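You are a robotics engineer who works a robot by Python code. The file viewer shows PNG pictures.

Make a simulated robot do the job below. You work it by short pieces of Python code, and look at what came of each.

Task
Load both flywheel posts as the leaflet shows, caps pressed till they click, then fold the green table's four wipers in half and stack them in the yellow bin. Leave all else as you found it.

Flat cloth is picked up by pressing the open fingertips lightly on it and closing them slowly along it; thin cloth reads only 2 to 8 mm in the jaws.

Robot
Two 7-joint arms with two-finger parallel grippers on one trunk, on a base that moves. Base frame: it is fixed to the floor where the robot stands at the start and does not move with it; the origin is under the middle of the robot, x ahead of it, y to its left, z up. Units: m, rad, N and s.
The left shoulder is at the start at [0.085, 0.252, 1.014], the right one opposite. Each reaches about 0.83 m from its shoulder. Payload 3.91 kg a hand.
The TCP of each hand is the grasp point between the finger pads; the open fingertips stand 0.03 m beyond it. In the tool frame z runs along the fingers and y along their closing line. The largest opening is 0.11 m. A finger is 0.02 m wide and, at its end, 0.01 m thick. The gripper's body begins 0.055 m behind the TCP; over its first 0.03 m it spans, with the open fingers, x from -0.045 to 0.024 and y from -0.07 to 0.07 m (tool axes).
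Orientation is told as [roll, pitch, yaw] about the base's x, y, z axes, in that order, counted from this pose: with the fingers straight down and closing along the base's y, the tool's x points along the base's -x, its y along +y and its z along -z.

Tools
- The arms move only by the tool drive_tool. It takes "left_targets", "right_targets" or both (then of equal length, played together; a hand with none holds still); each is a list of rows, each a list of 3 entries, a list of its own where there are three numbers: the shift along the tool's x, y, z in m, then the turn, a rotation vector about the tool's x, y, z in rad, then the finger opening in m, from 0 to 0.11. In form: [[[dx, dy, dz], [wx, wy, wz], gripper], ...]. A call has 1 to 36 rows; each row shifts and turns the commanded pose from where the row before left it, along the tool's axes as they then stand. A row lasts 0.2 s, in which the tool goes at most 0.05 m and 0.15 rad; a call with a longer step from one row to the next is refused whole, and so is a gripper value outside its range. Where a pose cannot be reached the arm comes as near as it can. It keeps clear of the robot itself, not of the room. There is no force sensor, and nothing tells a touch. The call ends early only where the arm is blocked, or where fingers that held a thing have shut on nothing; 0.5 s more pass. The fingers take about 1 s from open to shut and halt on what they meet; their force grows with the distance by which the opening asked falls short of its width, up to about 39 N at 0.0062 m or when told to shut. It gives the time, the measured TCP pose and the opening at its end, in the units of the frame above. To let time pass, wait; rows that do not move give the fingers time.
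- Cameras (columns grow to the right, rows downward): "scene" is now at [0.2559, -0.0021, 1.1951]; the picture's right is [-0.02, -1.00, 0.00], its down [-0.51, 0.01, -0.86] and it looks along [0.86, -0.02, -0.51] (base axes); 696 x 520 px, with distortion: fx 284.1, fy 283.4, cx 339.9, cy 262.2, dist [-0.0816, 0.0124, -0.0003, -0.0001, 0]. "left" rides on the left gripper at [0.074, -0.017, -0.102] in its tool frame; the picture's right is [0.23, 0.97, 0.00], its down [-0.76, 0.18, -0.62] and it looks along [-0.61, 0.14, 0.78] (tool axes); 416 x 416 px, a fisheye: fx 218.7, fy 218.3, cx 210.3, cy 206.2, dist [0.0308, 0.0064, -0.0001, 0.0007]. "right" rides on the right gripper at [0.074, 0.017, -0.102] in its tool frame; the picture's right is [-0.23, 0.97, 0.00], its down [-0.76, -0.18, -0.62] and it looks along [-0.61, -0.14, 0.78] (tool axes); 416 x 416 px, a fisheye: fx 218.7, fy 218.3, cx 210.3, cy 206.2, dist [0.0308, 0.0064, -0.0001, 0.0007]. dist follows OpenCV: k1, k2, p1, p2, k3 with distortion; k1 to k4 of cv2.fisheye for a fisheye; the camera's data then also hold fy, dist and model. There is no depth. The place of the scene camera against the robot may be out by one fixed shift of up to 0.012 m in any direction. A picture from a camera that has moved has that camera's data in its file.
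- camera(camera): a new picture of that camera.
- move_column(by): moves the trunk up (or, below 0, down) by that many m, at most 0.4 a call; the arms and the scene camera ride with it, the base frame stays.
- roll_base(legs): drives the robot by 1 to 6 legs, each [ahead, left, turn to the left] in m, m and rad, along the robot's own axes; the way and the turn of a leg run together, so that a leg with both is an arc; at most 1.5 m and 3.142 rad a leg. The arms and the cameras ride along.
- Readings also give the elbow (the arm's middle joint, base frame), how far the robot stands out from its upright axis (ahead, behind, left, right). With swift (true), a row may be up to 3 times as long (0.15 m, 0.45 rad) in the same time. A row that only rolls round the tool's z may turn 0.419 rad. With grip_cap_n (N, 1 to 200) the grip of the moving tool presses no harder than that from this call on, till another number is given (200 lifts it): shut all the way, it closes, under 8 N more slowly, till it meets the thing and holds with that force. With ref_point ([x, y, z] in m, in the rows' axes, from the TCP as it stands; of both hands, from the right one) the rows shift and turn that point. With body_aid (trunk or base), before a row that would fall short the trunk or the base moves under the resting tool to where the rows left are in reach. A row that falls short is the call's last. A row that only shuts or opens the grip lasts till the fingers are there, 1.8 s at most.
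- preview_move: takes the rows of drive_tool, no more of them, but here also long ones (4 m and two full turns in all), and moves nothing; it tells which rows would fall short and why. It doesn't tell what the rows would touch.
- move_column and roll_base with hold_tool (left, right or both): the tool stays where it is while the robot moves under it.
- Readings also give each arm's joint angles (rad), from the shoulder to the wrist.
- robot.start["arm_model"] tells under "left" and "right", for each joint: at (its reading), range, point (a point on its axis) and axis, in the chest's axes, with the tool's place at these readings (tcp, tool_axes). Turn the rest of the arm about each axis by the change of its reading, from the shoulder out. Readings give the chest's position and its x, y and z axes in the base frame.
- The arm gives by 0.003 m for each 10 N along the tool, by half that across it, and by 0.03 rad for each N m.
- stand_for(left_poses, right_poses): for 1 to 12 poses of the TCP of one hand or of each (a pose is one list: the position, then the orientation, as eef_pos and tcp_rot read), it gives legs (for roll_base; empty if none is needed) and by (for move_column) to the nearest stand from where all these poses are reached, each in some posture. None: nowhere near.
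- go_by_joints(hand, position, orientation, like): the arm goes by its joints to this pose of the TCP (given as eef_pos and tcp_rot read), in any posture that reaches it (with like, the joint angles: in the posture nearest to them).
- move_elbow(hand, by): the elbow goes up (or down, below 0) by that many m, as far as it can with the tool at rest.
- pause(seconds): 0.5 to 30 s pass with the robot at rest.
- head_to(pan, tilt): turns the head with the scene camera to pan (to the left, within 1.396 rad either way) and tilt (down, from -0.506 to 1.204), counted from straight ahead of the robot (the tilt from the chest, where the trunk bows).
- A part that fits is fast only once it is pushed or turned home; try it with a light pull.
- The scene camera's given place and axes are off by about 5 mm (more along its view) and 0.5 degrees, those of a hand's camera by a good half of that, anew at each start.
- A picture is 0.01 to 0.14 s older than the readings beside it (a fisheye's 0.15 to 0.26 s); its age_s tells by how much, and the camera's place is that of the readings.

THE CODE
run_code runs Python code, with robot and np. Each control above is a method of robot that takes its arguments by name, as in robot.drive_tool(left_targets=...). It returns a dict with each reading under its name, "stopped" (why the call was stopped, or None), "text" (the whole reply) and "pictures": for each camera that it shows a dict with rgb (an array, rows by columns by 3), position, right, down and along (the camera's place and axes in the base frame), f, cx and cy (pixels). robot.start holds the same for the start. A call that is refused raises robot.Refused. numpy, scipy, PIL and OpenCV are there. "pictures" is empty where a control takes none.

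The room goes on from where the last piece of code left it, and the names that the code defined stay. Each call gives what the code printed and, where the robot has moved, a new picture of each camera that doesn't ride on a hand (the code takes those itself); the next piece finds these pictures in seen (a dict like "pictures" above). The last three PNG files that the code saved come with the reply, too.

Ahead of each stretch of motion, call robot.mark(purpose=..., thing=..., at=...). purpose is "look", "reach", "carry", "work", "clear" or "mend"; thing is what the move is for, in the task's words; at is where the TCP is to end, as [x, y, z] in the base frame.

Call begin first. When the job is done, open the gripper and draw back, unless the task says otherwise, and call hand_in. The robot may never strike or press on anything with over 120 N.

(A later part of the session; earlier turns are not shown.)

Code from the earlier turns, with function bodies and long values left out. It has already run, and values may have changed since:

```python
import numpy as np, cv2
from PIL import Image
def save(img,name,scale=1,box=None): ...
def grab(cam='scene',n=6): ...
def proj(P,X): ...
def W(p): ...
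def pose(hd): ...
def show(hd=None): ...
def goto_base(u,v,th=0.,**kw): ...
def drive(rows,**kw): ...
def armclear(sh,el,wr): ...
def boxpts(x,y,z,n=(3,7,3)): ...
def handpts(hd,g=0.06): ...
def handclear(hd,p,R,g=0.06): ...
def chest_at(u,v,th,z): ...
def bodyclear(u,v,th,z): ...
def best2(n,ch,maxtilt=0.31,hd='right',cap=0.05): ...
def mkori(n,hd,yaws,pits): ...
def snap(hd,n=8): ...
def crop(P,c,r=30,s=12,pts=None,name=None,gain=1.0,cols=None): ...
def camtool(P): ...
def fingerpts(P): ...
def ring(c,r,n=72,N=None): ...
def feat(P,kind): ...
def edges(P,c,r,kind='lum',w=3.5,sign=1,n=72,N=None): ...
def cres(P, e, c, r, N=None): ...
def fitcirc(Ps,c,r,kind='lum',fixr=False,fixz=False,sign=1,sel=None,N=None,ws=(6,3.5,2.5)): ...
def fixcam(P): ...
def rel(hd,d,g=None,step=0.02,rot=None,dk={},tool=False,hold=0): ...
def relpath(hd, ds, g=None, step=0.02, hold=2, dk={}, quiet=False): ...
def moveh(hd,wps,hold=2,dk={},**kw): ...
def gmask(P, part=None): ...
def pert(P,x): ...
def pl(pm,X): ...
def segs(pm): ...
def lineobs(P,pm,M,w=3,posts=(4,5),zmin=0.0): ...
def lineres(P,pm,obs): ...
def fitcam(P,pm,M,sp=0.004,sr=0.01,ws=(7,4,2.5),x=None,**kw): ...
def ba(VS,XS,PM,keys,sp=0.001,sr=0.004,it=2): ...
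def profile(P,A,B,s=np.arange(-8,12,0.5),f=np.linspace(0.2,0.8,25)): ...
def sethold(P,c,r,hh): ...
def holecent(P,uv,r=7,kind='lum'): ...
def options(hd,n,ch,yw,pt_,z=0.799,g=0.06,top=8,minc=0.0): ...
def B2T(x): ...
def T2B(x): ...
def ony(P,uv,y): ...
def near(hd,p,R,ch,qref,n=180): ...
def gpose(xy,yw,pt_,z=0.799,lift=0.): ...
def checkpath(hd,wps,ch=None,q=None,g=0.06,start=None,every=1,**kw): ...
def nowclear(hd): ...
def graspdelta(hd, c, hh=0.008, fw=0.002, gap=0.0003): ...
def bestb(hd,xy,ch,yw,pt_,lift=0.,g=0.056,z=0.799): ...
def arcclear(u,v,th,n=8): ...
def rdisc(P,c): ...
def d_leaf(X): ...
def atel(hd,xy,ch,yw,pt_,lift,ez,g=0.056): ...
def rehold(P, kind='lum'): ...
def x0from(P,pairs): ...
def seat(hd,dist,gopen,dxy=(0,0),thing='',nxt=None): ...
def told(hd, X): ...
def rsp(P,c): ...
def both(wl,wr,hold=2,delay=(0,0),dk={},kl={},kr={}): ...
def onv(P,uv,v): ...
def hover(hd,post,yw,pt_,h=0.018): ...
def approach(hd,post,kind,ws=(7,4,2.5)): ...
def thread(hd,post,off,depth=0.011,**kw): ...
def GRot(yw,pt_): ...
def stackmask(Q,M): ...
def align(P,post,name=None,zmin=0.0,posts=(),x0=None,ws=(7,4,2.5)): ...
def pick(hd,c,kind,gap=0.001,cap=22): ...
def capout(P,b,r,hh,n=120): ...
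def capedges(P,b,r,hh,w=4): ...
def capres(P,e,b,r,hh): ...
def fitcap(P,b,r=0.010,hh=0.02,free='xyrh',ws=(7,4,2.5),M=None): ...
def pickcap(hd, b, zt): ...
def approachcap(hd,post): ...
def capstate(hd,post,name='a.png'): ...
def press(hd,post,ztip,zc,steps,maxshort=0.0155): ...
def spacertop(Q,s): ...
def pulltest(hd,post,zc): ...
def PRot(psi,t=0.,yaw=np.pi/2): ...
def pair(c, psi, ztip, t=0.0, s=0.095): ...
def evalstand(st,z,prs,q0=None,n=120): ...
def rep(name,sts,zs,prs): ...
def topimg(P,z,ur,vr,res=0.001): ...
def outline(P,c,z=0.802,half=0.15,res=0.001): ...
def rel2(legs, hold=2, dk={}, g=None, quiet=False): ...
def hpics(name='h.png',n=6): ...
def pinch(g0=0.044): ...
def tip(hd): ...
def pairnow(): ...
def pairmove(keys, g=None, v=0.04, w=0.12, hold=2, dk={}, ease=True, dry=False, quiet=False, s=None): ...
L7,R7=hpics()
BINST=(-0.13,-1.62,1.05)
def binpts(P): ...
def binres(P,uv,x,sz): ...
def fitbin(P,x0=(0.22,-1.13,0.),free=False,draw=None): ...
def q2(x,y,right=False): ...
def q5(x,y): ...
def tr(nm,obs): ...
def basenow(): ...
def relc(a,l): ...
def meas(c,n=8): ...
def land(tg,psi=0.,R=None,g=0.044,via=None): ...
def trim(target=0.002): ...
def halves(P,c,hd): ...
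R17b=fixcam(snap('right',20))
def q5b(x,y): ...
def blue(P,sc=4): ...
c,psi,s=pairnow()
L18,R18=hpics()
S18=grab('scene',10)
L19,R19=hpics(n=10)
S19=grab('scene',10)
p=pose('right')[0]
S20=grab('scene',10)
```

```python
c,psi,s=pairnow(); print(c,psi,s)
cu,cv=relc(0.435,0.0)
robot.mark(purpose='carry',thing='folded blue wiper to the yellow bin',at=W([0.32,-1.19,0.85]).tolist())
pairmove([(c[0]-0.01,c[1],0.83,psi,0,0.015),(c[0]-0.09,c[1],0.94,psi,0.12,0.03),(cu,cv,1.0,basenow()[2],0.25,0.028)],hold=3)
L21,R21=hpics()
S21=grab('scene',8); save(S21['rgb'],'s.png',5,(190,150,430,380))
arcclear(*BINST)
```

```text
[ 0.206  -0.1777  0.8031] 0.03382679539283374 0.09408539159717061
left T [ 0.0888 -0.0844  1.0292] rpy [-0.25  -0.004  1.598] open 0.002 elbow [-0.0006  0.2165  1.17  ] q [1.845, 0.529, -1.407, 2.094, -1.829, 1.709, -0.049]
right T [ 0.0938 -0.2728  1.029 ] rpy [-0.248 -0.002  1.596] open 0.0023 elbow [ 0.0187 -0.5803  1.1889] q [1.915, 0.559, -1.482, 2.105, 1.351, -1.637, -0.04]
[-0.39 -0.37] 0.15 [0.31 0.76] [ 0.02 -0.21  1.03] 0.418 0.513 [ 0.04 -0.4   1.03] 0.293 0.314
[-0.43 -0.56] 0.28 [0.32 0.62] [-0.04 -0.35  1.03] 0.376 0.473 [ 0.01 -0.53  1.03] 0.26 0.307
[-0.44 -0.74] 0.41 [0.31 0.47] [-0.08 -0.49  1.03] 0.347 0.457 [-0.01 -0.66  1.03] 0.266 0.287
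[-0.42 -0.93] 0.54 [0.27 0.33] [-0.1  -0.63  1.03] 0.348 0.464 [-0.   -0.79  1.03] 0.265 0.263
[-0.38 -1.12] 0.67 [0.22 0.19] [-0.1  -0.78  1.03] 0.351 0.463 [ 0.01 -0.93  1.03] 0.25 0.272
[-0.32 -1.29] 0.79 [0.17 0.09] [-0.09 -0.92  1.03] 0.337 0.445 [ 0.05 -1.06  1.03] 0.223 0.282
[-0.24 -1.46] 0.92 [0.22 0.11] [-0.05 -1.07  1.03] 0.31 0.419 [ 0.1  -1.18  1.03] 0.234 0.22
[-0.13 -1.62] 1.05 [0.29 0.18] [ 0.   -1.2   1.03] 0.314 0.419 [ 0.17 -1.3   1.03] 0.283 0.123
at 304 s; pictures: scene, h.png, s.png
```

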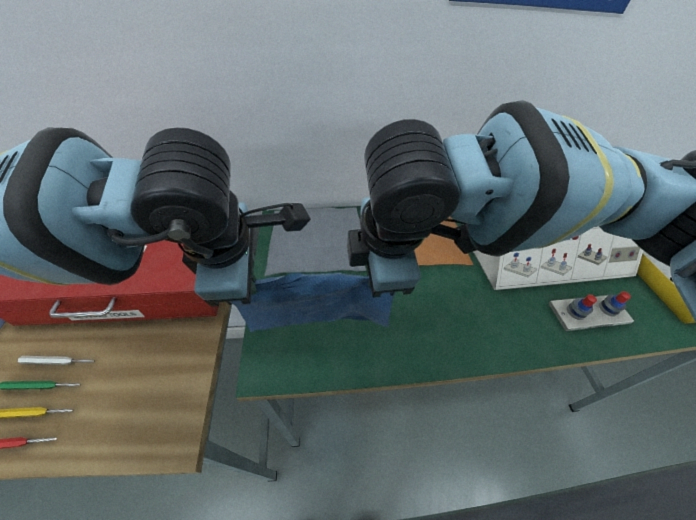

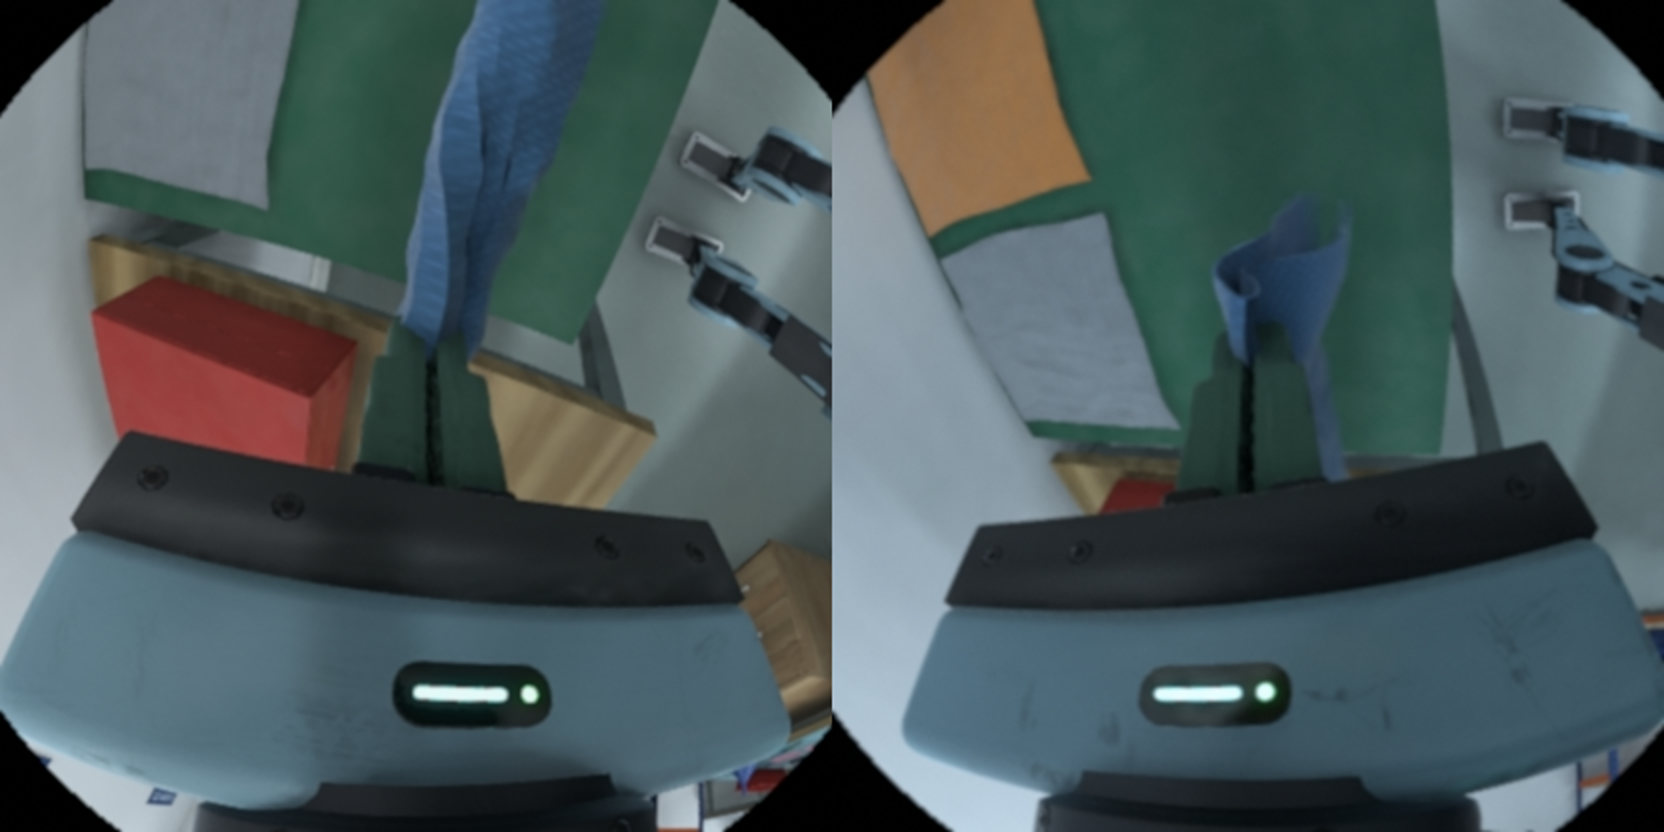

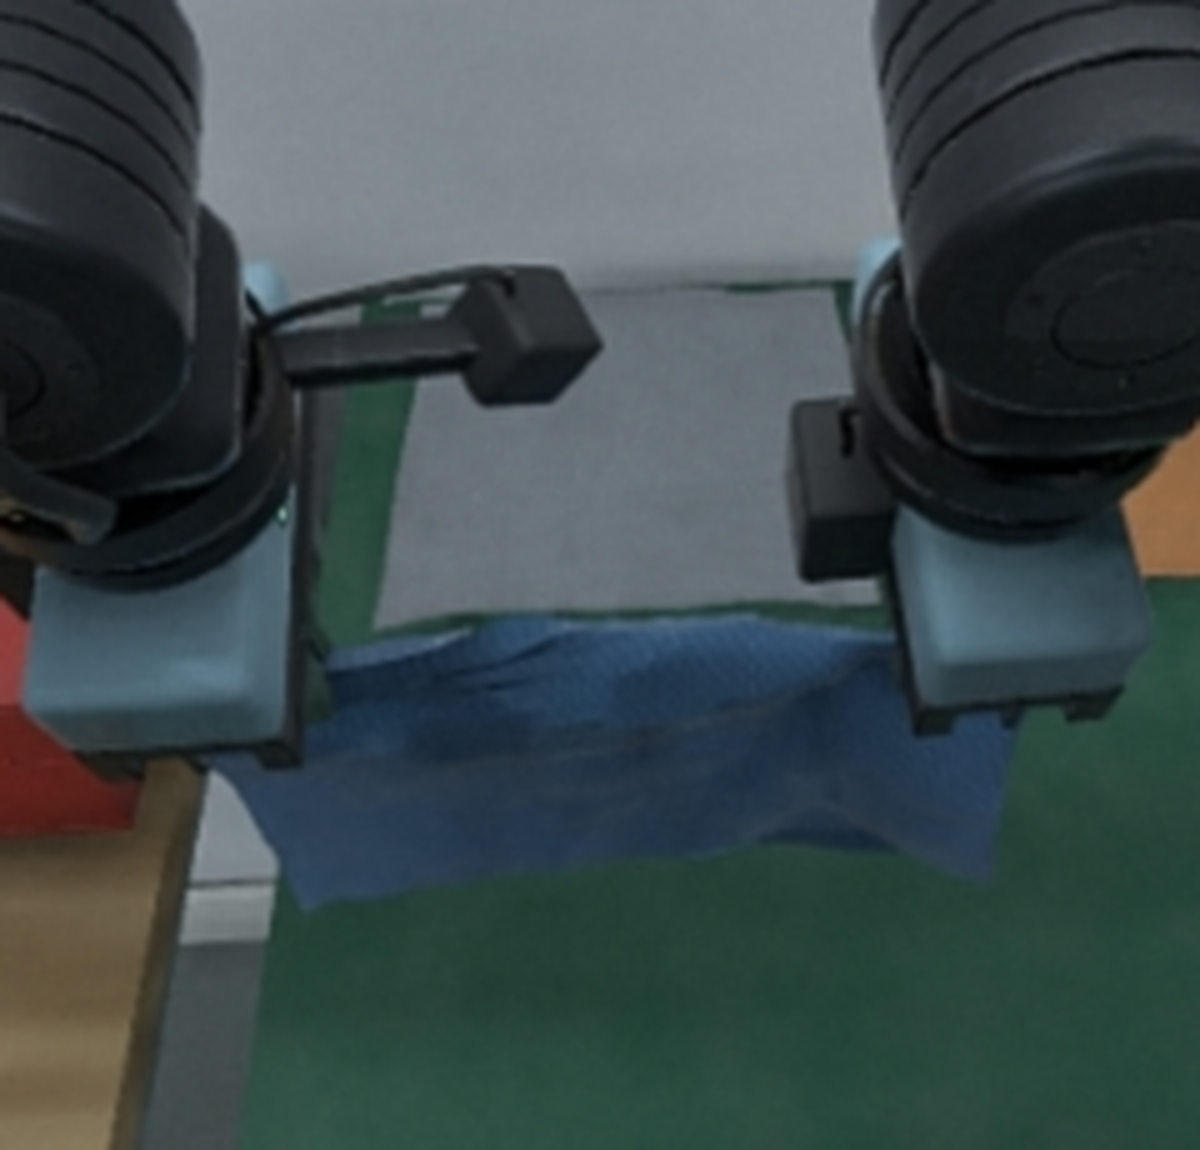

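```python
L22,R22=hpics(n=12); S22=grab('scene',16)
Image.fromarray(np.clip(S22['rgb'].astype(float)*2,0,255).astype(np.uint8)).crop((230,250,420,345)).resize((1520,760),Image.BICUBIC).save('s.png')
Image.fromarray(np.hstack([np.array(Image.fromarray(np.clip(P['rgb'].astype(float)*1.7,0,255).astype(np.uint8)).crop((165,85,285,235)).resize((600,750),Image.BICUBIC)) for P in(R17b,R22,R7)])).save('a.png')
print(proj(S22,W(tip('right'))),proj(S22,W(tip('left'))))
```

```text
[[379.2155 280.8899]] [[258.1875 290.2517]]
at 304 s; pictures: h.png, s.png, a.png
```

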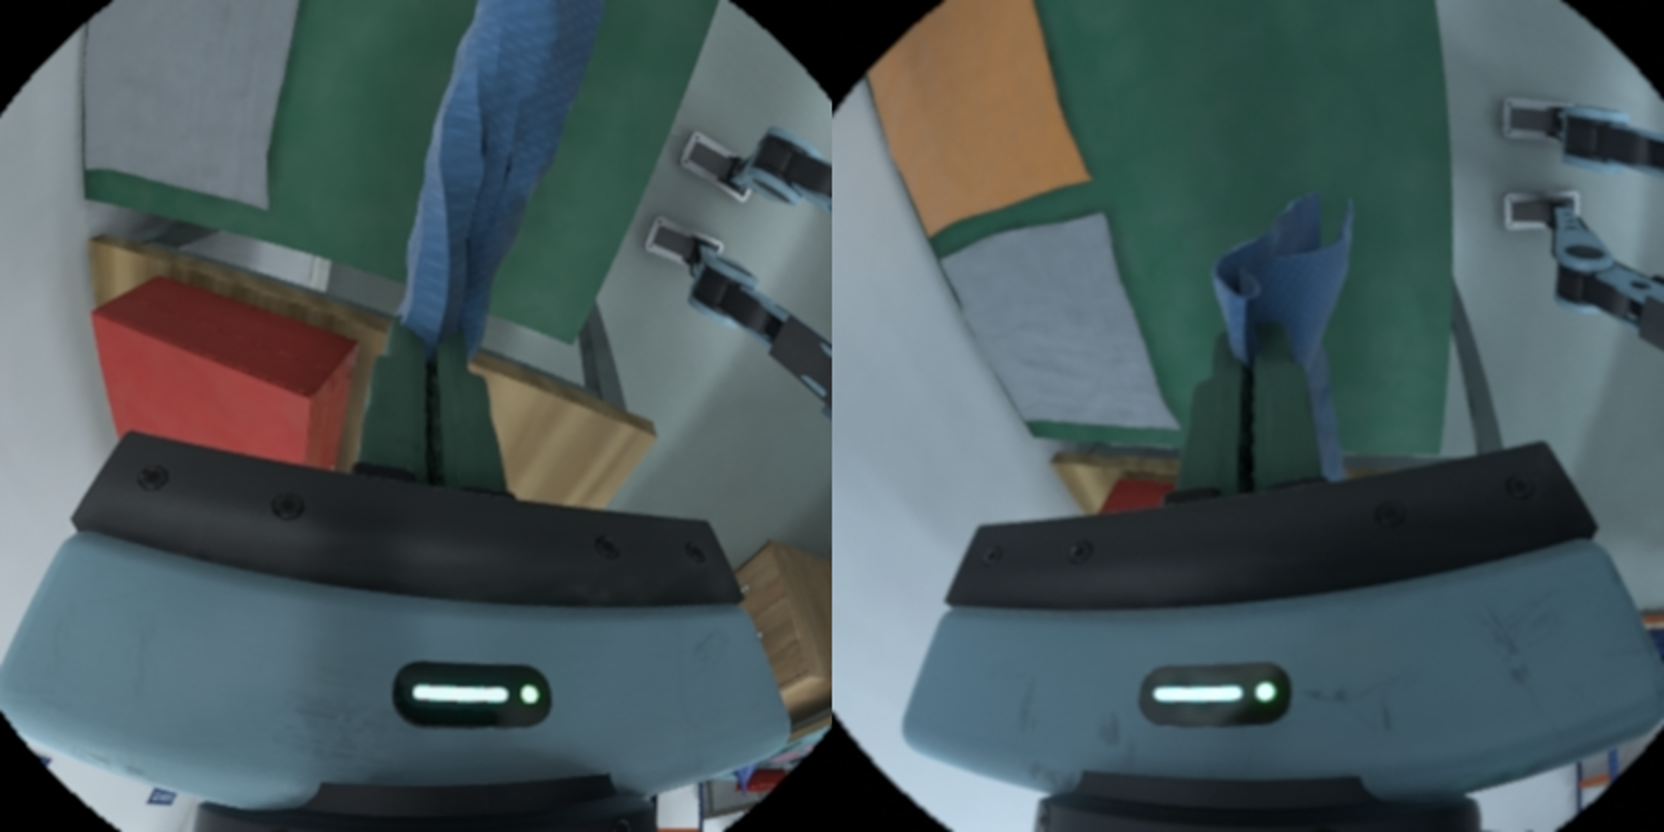

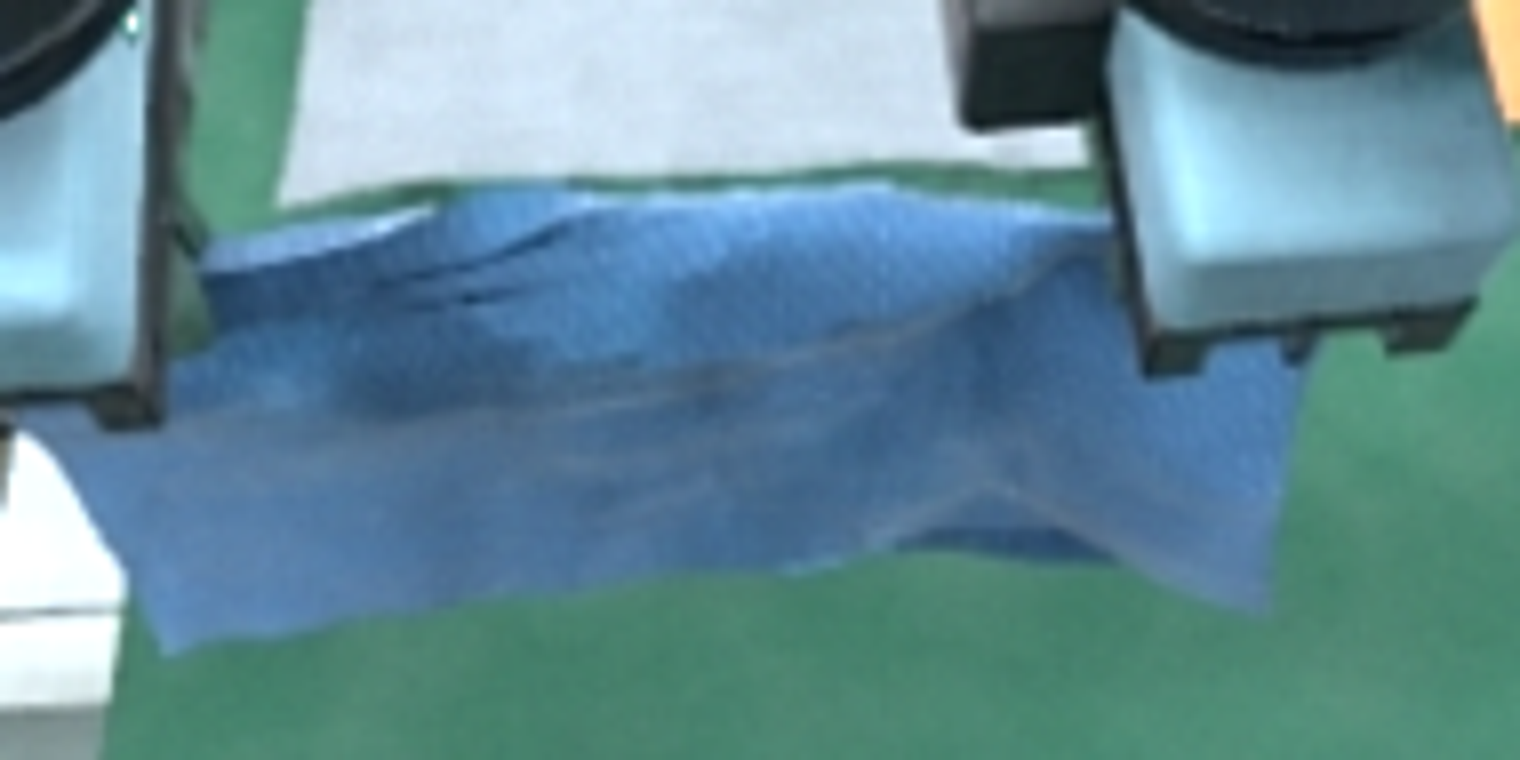

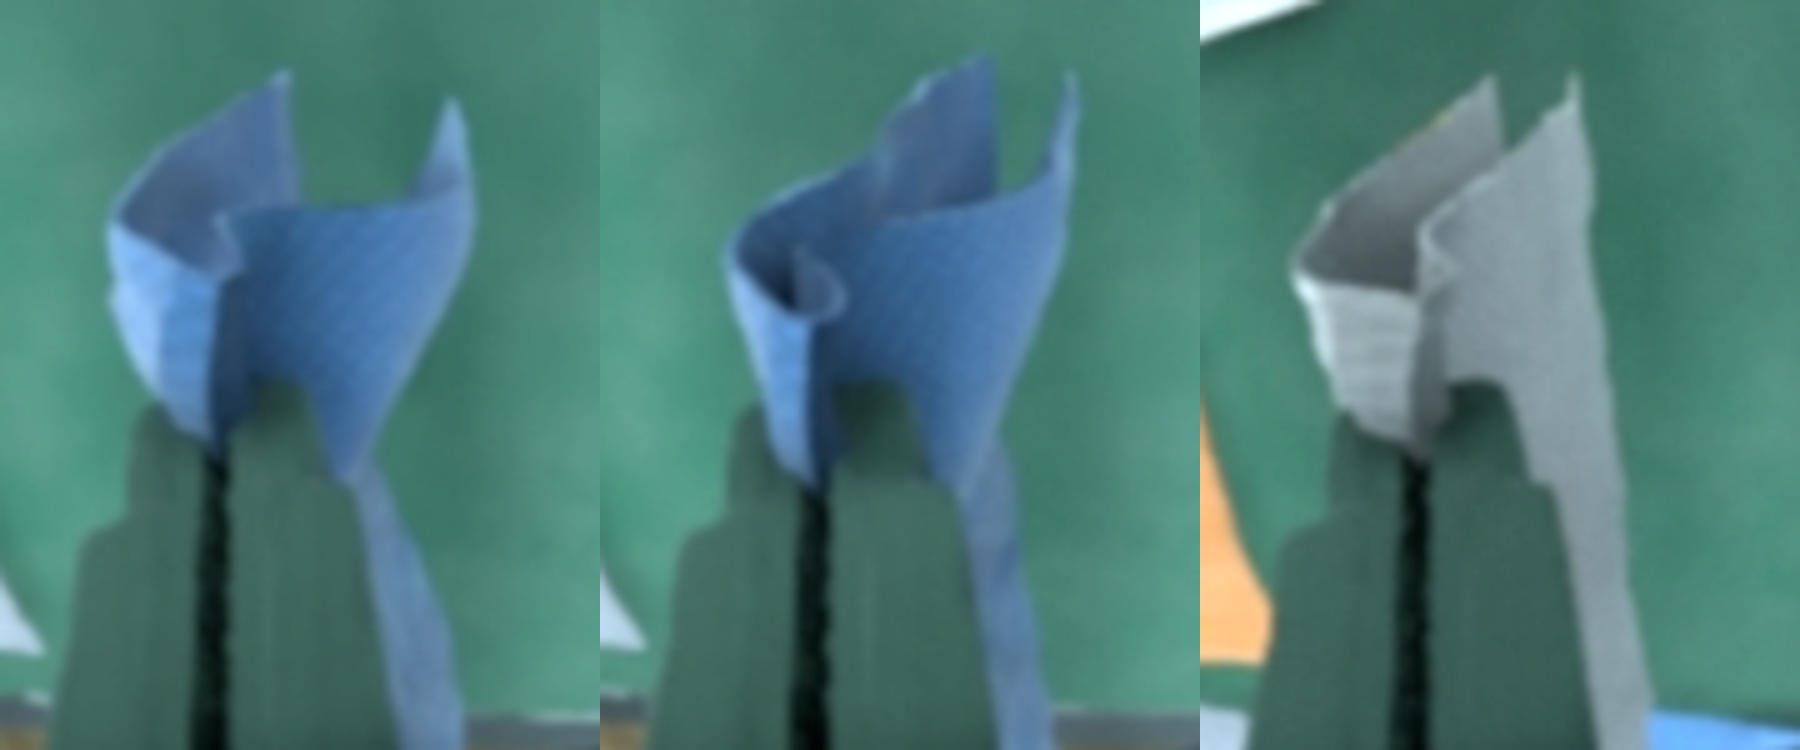

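```python
def leglen(u,v,th):
    b=basenow(); d=np.hypot(u-b[0],v-b[1]); a=abs(th-b[2]); return d*(a/2)/np.sin(a/2)
print(leglen(-0.13,-1.607,1.06))
goto_base(-0.13,-1.607,1.06); show(); nowclear('right')
S23=grab('scene',8); L23,R23=hpics()
for P in(S23,L23,R23): fitbin(P,x0=(0.223,-1.134,0.01))
```

```text
1.49808933037351
stopped None
base [-0.1388 -1.6053  0.    ] 1.064 chest [-0.1205 -1.5791  1.1987] [ 0.217   0.9097 -0.3542] [-0.449, 0.065] [0.47, 0.28, 0.46, 0.46]
left T [-0.0037 -1.1847  1.0291] rpy [-0.25  -0.003  2.628] open 0.002 elbow [-0.3085 -1.1069  1.17  ] q [1.845, 0.529, -1.407, 2.094, -1.829, 1.707, -0.049]
right T [ 0.1604 -1.2778  1.0285] rpy [-0.248 -0.002  2.626] open 0.0023 elbow [ 0.3847 -1.5012  1.1889] q [1.915, 0.559, -1.482, 2.105, 1.349, -1.637, -0.038]
clear arm [0.343 0.126 0.246] hand [0.269 0.333]
bin [ 0.217  -1.1223  0.0031] n 60 inl 58 med 0.53
bin [ 0.2267 -1.1391  0.003 ] n 51 inl 51 med 0.08
bin [ 0.22   -1.1323 -0.0034] n 150 inl 107 med 0.46
at 317 s; pictures: scene, h.png
```

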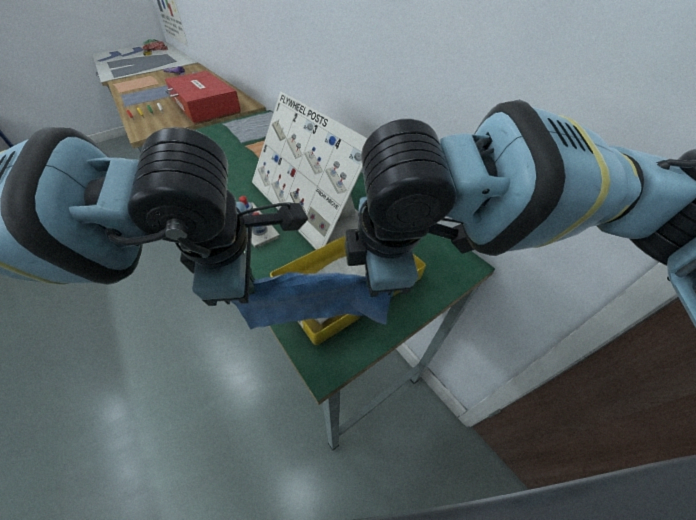

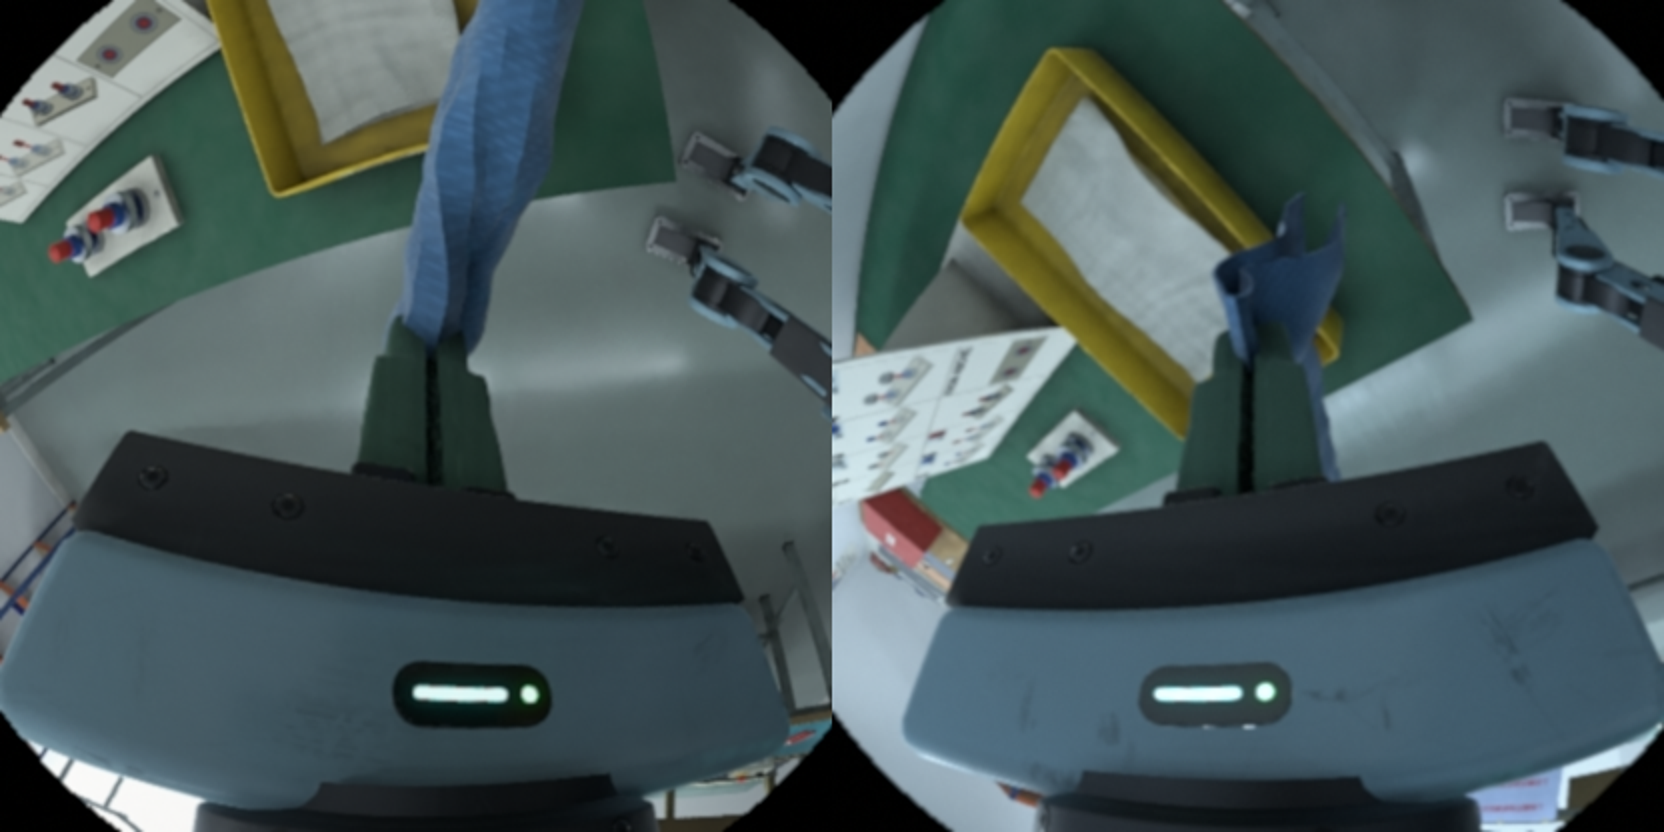

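```python
PB=np.pi/2-0.03
keys=[(0.21,-1.195,0.995,PB-0.05,0.25,0.03),(0.229,-1.19,0.975,PB,0.25,0.018)]
lay=[(0.229,-1.203,0.937,PB,0.25,0.014),(0.229,-1.195,0.923,PB,0.25,0.009),(0.229,-1.135,0.872,PB,0.28,0.014),(0.229,-1.088,0.83,PB,0.35,0.013),(0.229,-1.073,0.821,PB,0.38,0.009)]
rows=pairmove(keys+lay,dry=True)
pairmove(keys,hold=3); nowclear('left')
L24,R24=hpics(n=8); S24=grab('scene',8); save(S24['rgb'],'s.png',5,(220,130,460,370))
print(tip('left'),tip('right'))
```

```text
left 28 min hand leaf/wall, arm leaf/wall, joint [0.077 0.337 0.178 0.389 0.236] [ 1.61  0.07 -1.59  1.15 -2.24  1.42  0.08]
right 28 min hand leaf/wall, arm leaf/wall, joint [0.02  0.15  0.093 0.1   0.392] [ 1.52  0.32 -1.29  0.97  1.11 -1.09 -1.42]
every row is in reach
left T [ 0.1338 -1.1948  1.0042] rpy [-0.25    0.003   3.1112] open 0.002 elbow [-0.1634 -1.1513  1.175 ] q [1.876, 0.072, -1.517, 1.525, -1.864, 1.702, 0.342]
right T [ 0.3225 -1.1999  1.0038] rpy [-0.251  -0.002   3.1112] open 0.0023 elbow [ 0.4083 -1.5435  1.1709] q [1.841, 0.7, -1.452, 1.602, 1.403, -1.401, -1.152]
clear arm [0.299 0.39  0.247] hand [0.21  0.338]
[ 0.1342 -1.1874  0.9751] [ 0.3227 -1.1924  0.9747]
at 320 s; pictures: scene, h.png, s.png
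```

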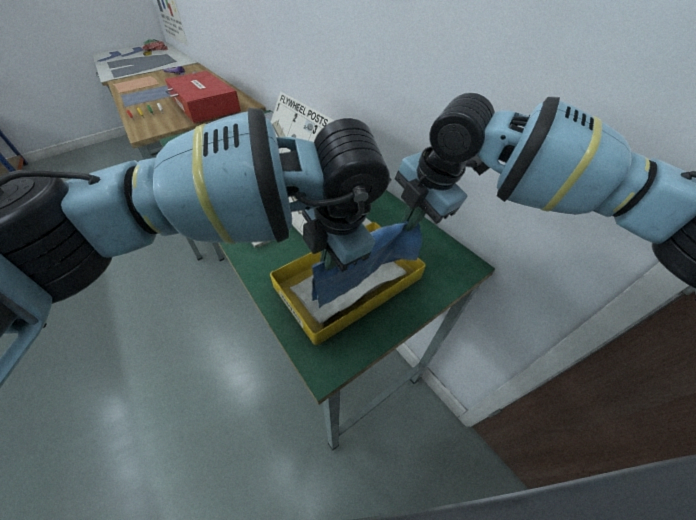

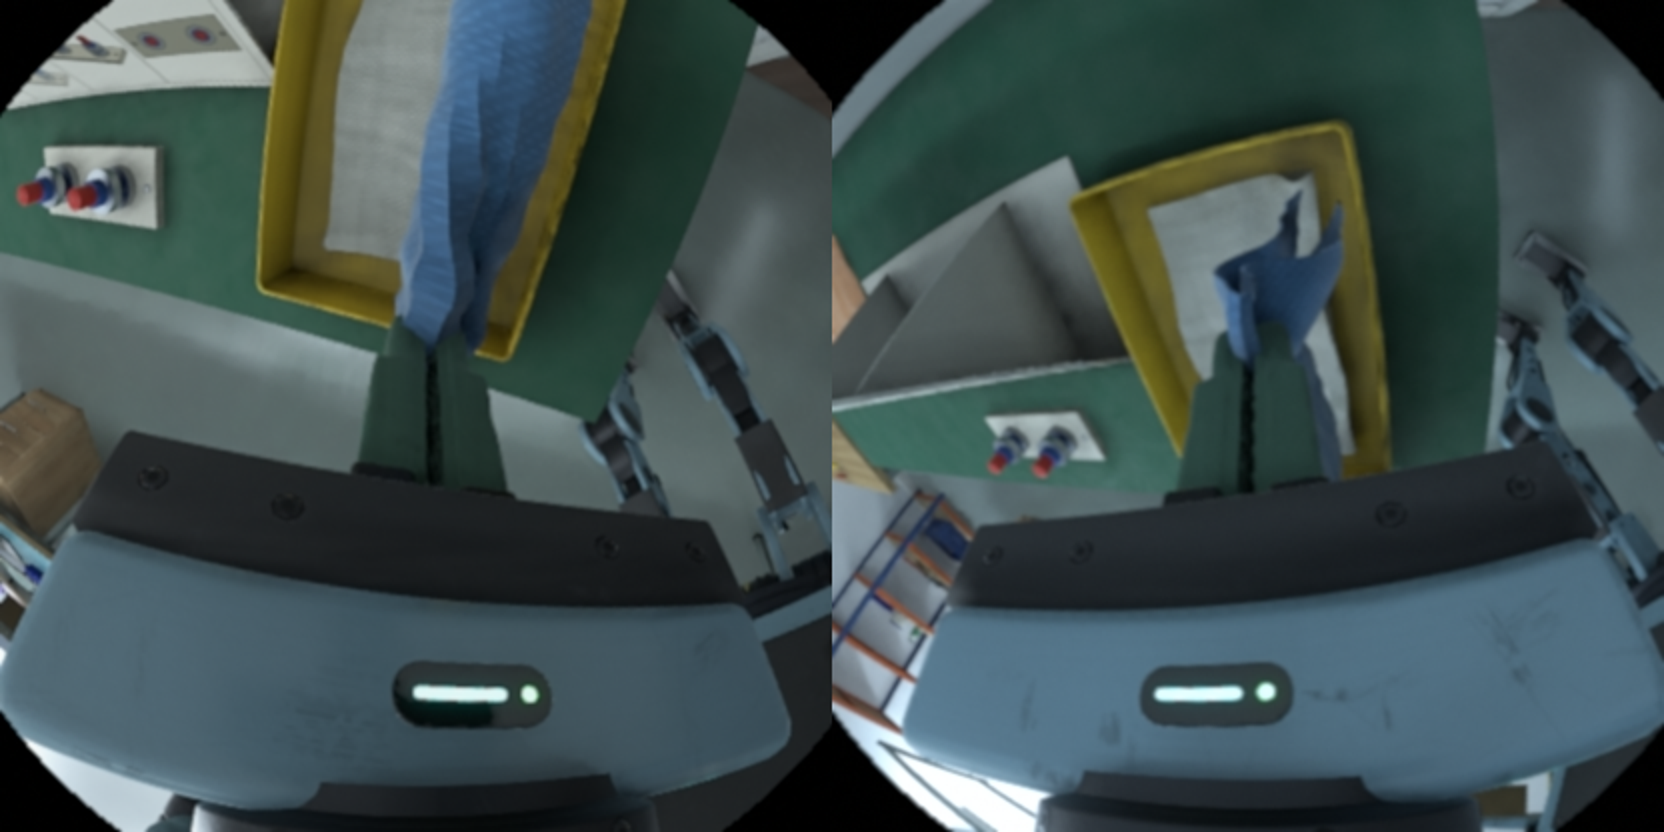

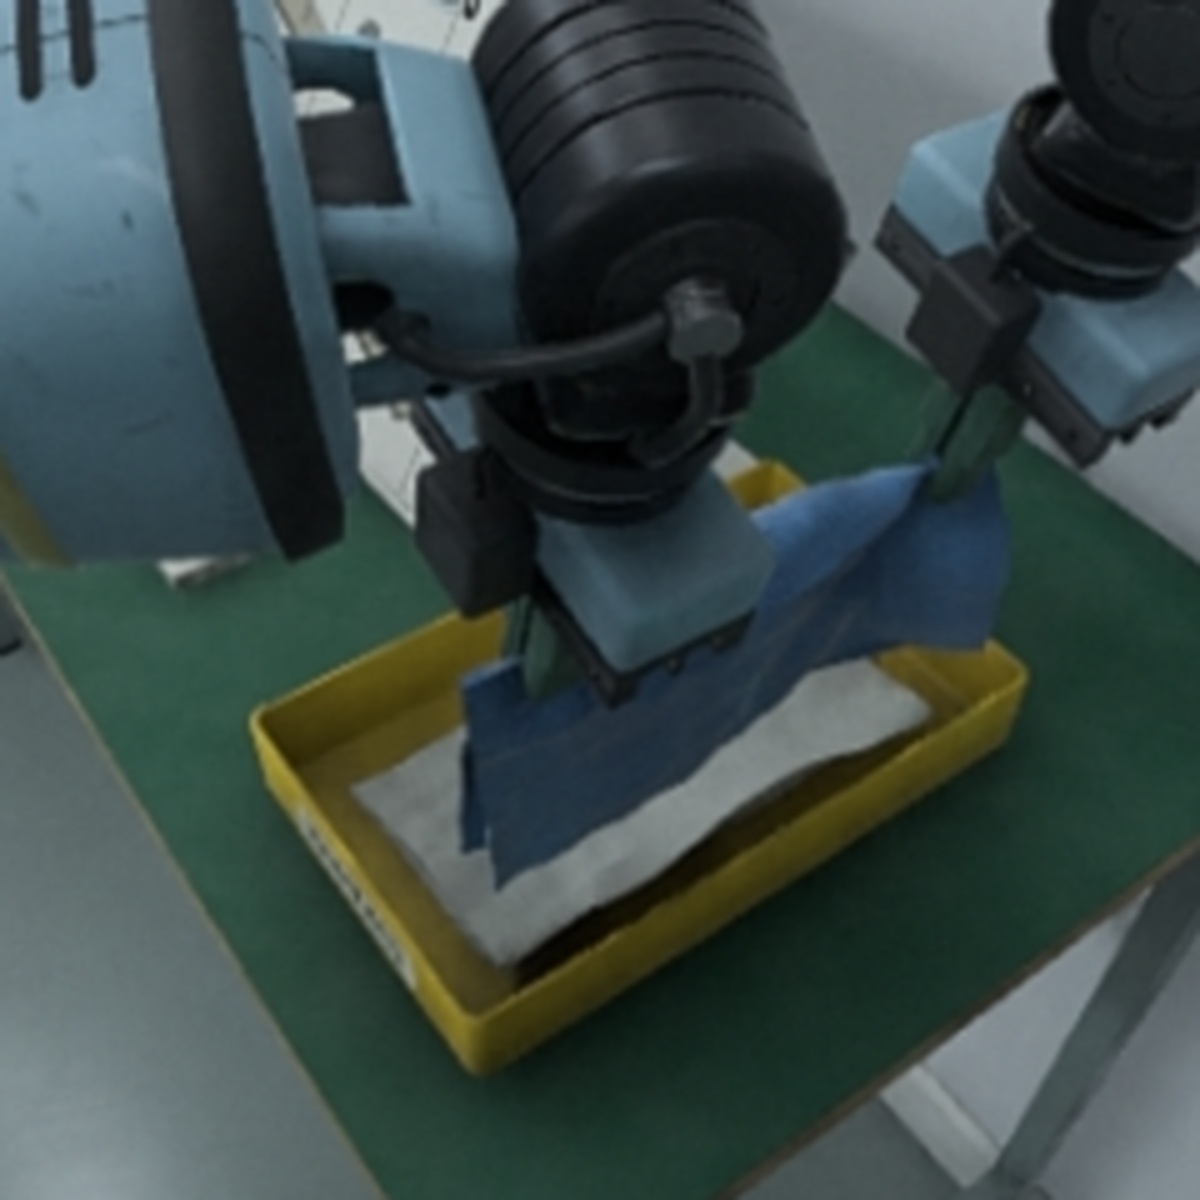

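```python
lay=[(0.229,-1.191,0.953,PB,0.25,0.012),(0.229,-1.199,0.938,PB,0.25,0.009),(0.229,-1.186,0.926,PB,0.25,0.01),(0.229,-1.135,0.877,PB,0.3,0.014),(0.229,-1.092,0.836,PB,0.38,0.013),(0.229,-1.078,0.824,PB,0.4,0.009)]
pairmove(lay,hold=2); nowclear('right')
L25,R25=hpics(n=8); S25=grab('scene',8); save(S25['rgb'],'s.png',6,(240,170,440,360))
ims=[topimg(P,0.81,(0.03,0.42),(-1.27,-1.0),0.0005)[0] for P in(S25,L25,R25)]
Image.fromarray(np.hstack(ims)).save('a.png'); print(tip('left'),tip('right'))
```

```text
left T [ 0.1338 -1.0864  0.8517] rpy [-0.394  -0.002   3.1082] open 0.002 elbow [-0.1662 -1.162   1.1071] q [1.688, 0.065, -1.724, 1.175, -2.138, 1.365, 0.148]
right T [ 0.3226 -1.0926  0.8521] rpy [-0.398   0.005   3.1102] open 0.0023 elbow [ 0.3386 -1.4663  1.0951] q [1.62, 0.374, -1.52, 1.033, 1.257, -0.981, -1.34]
clear arm [0.102 0.173 0.112] hand [0.028 0.151]
[ 0.1341 -1.0749  0.824 ] [ 0.3231 -1.081   0.8244]
at 325 s; pictures: scene, h.png, s.png, a.png
```

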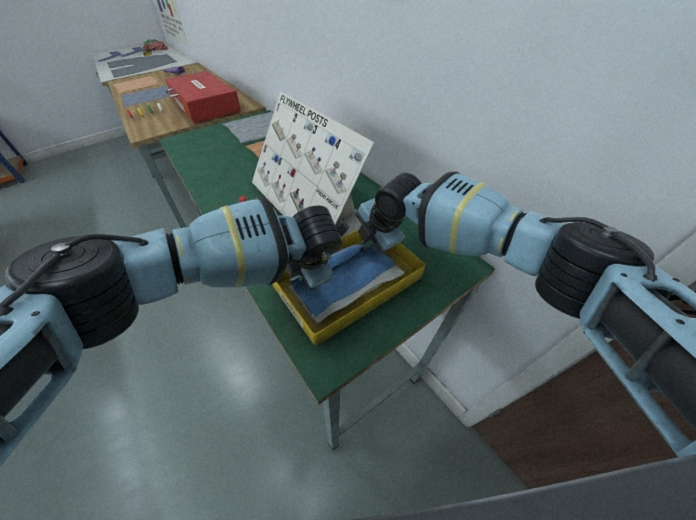

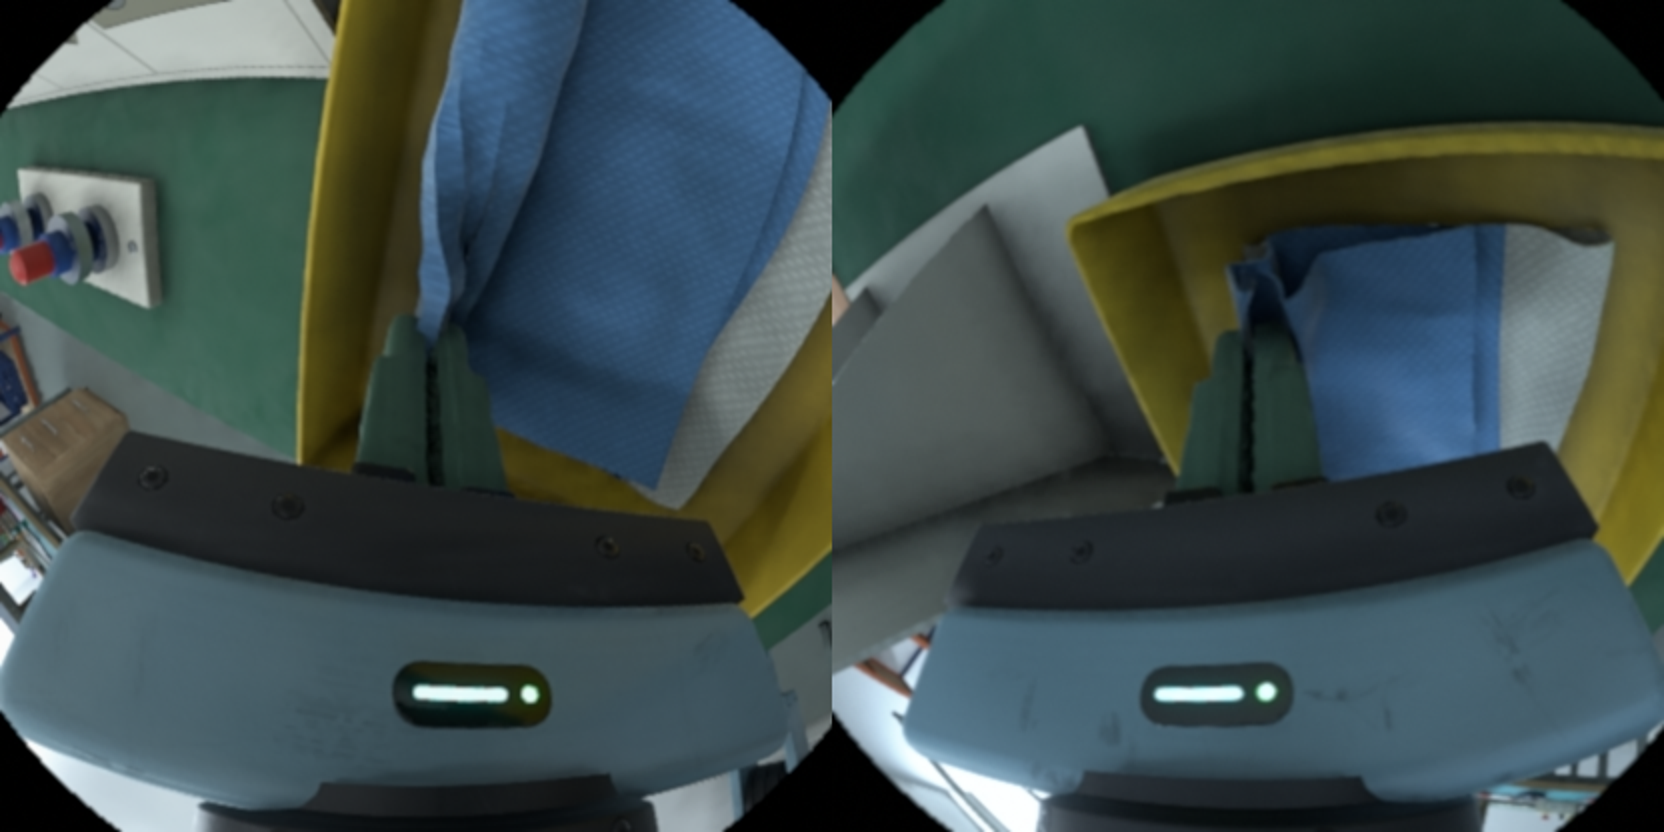

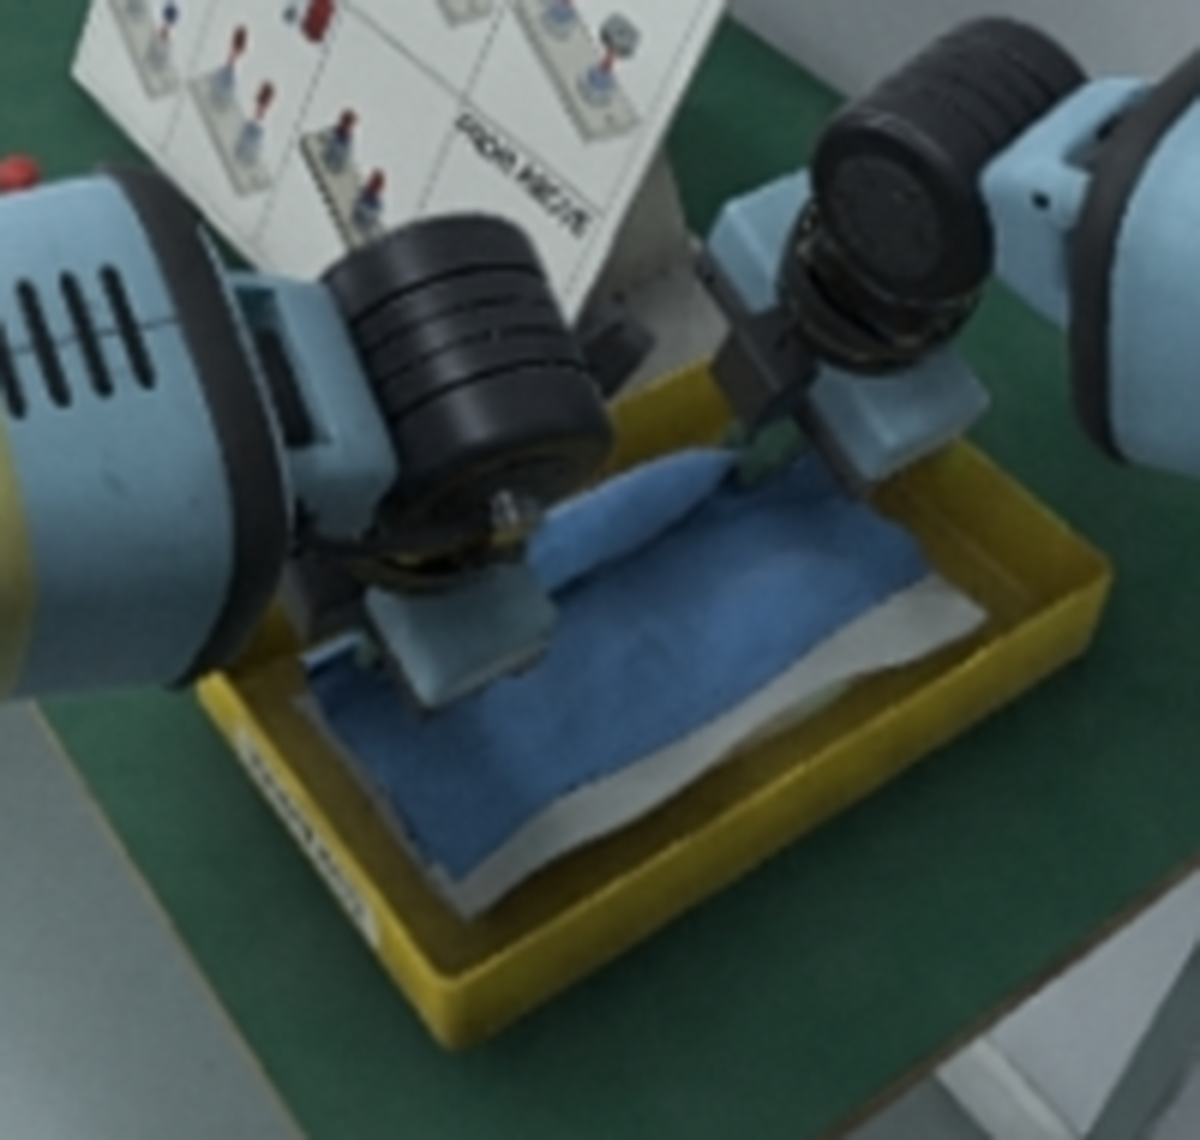

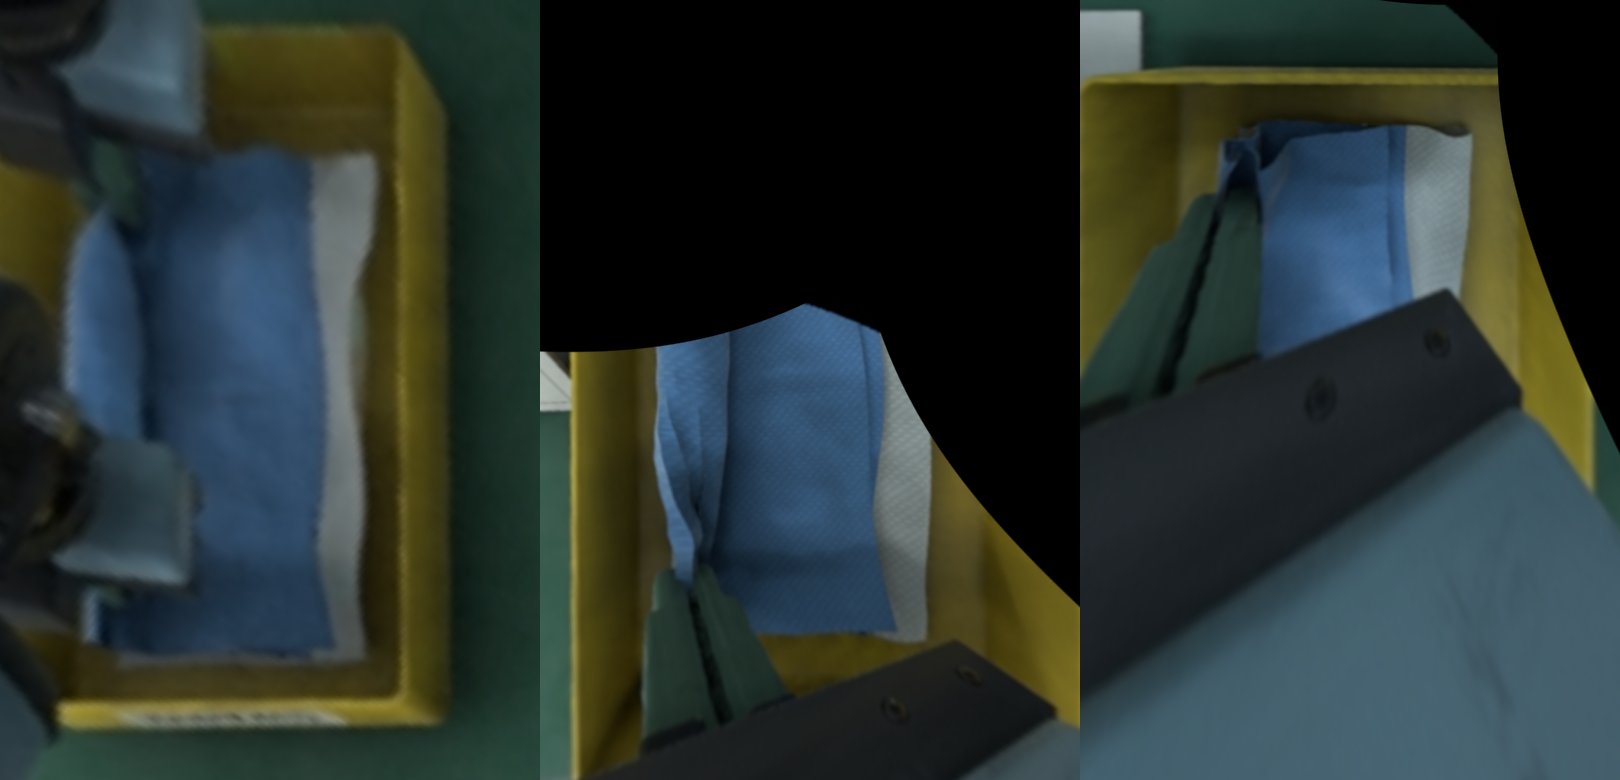

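```python
robot.mark(purpose='mend',thing='blue wiper lying off centre on the stack',at=W([0.323,-1.105,0.855]).tolist())
keys=[(0.227,-1.13,0.875,PB,0.25,0.018),(0.227,-1.195,0.94,PB,0.1,0.018),(0.227,-1.207,0.94,PB,0.05,0.007)]
lay=[(0.227,-1.196,0.925,PB,0.03,0.009),(0.227,-1.148,0.877,PB,0.03,0.014),(0.227,-1.112,0.838,PB,0.05,0.013),(0.227,-1.103,0.824,PB,0.06,0.009)]
rows=pairmove(keys+lay,dry=True)
```

```text
left 27 min hand leaf/wall, arm leaf/wall, joint [0.076 0.338 0.166 0.39  0.317] [ 1.54  0.05 -1.37  1.03 -2.05  1.51 -0.14]
right 27 min hand leaf/wall, arm leaf/wall, joint [0.019 0.151 0.057 0.116 0.523] [ 1.71  0.17 -1.64  0.66  1.51 -1.28 -1.55]
every row is in reach
at 325 s; pictures: scene
```

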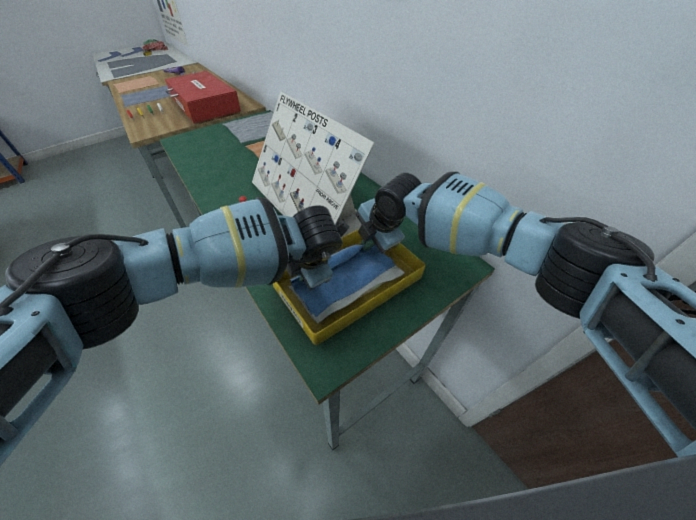

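```python
pairmove(keys,hold=2)
L26,R26=hpics('h0.png',n=4)
pairmove(lay,hold=2); nowclear('right')
L27,R27=hpics(n=8); S27=grab('scene',8); save(S27['rgb'],'s.png',6,(240,170,440,360))
ims=[topimg(P,0.81,(0.03,0.42),(-1.27,-1.0),0.0005)[0] for P in(S27,L27,R27)]
Image.fromarray(np.hstack(ims)).save('a.png'); print(tip('left'),tip('right'))
```

```text
left T [ 0.1328 -1.2068  0.9691] rpy [-0.058  -0.002   3.1132] open 0.002 elbow [-0.1685 -1.152   1.1471] q [1.787, 0.086, -1.489, 1.464, -1.775, 1.642, 0.279]
right T [ 0.3223 -1.2115  0.9698] rpy [-0.049   0.      3.1112] open 0.0023 elbow [ 0.3959 -1.5208  1.1649] q [1.831, 0.623, -1.513, 1.477, 1.471, -1.517, -1.203]
left T [ 0.1322 -1.1018  0.8541] rpy [-0.058   0.002   3.1112] open 0.002 elbow [-0.1681 -1.1645  1.0992] q [1.648, 0.066, -1.567, 1.033, -1.866, 1.407, -0.094]
right T [ 0.3218 -1.1073  0.8542] rpy [-0.061   0.      3.1152] open 0.0023 elbow [ 0.2886 -1.4187  1.1082] q [1.67, 0.169, -1.513, 0.661, 1.4, -1.316, -1.555]
clear arm [0.057 0.191 0.127] hand [0.019 0.15 ]
[ 0.1323 -1.1     0.8242] [ 0.3218 -1.1055  0.8243]
at 331 s; pictures: scene, h.png, s.png, a.png
```

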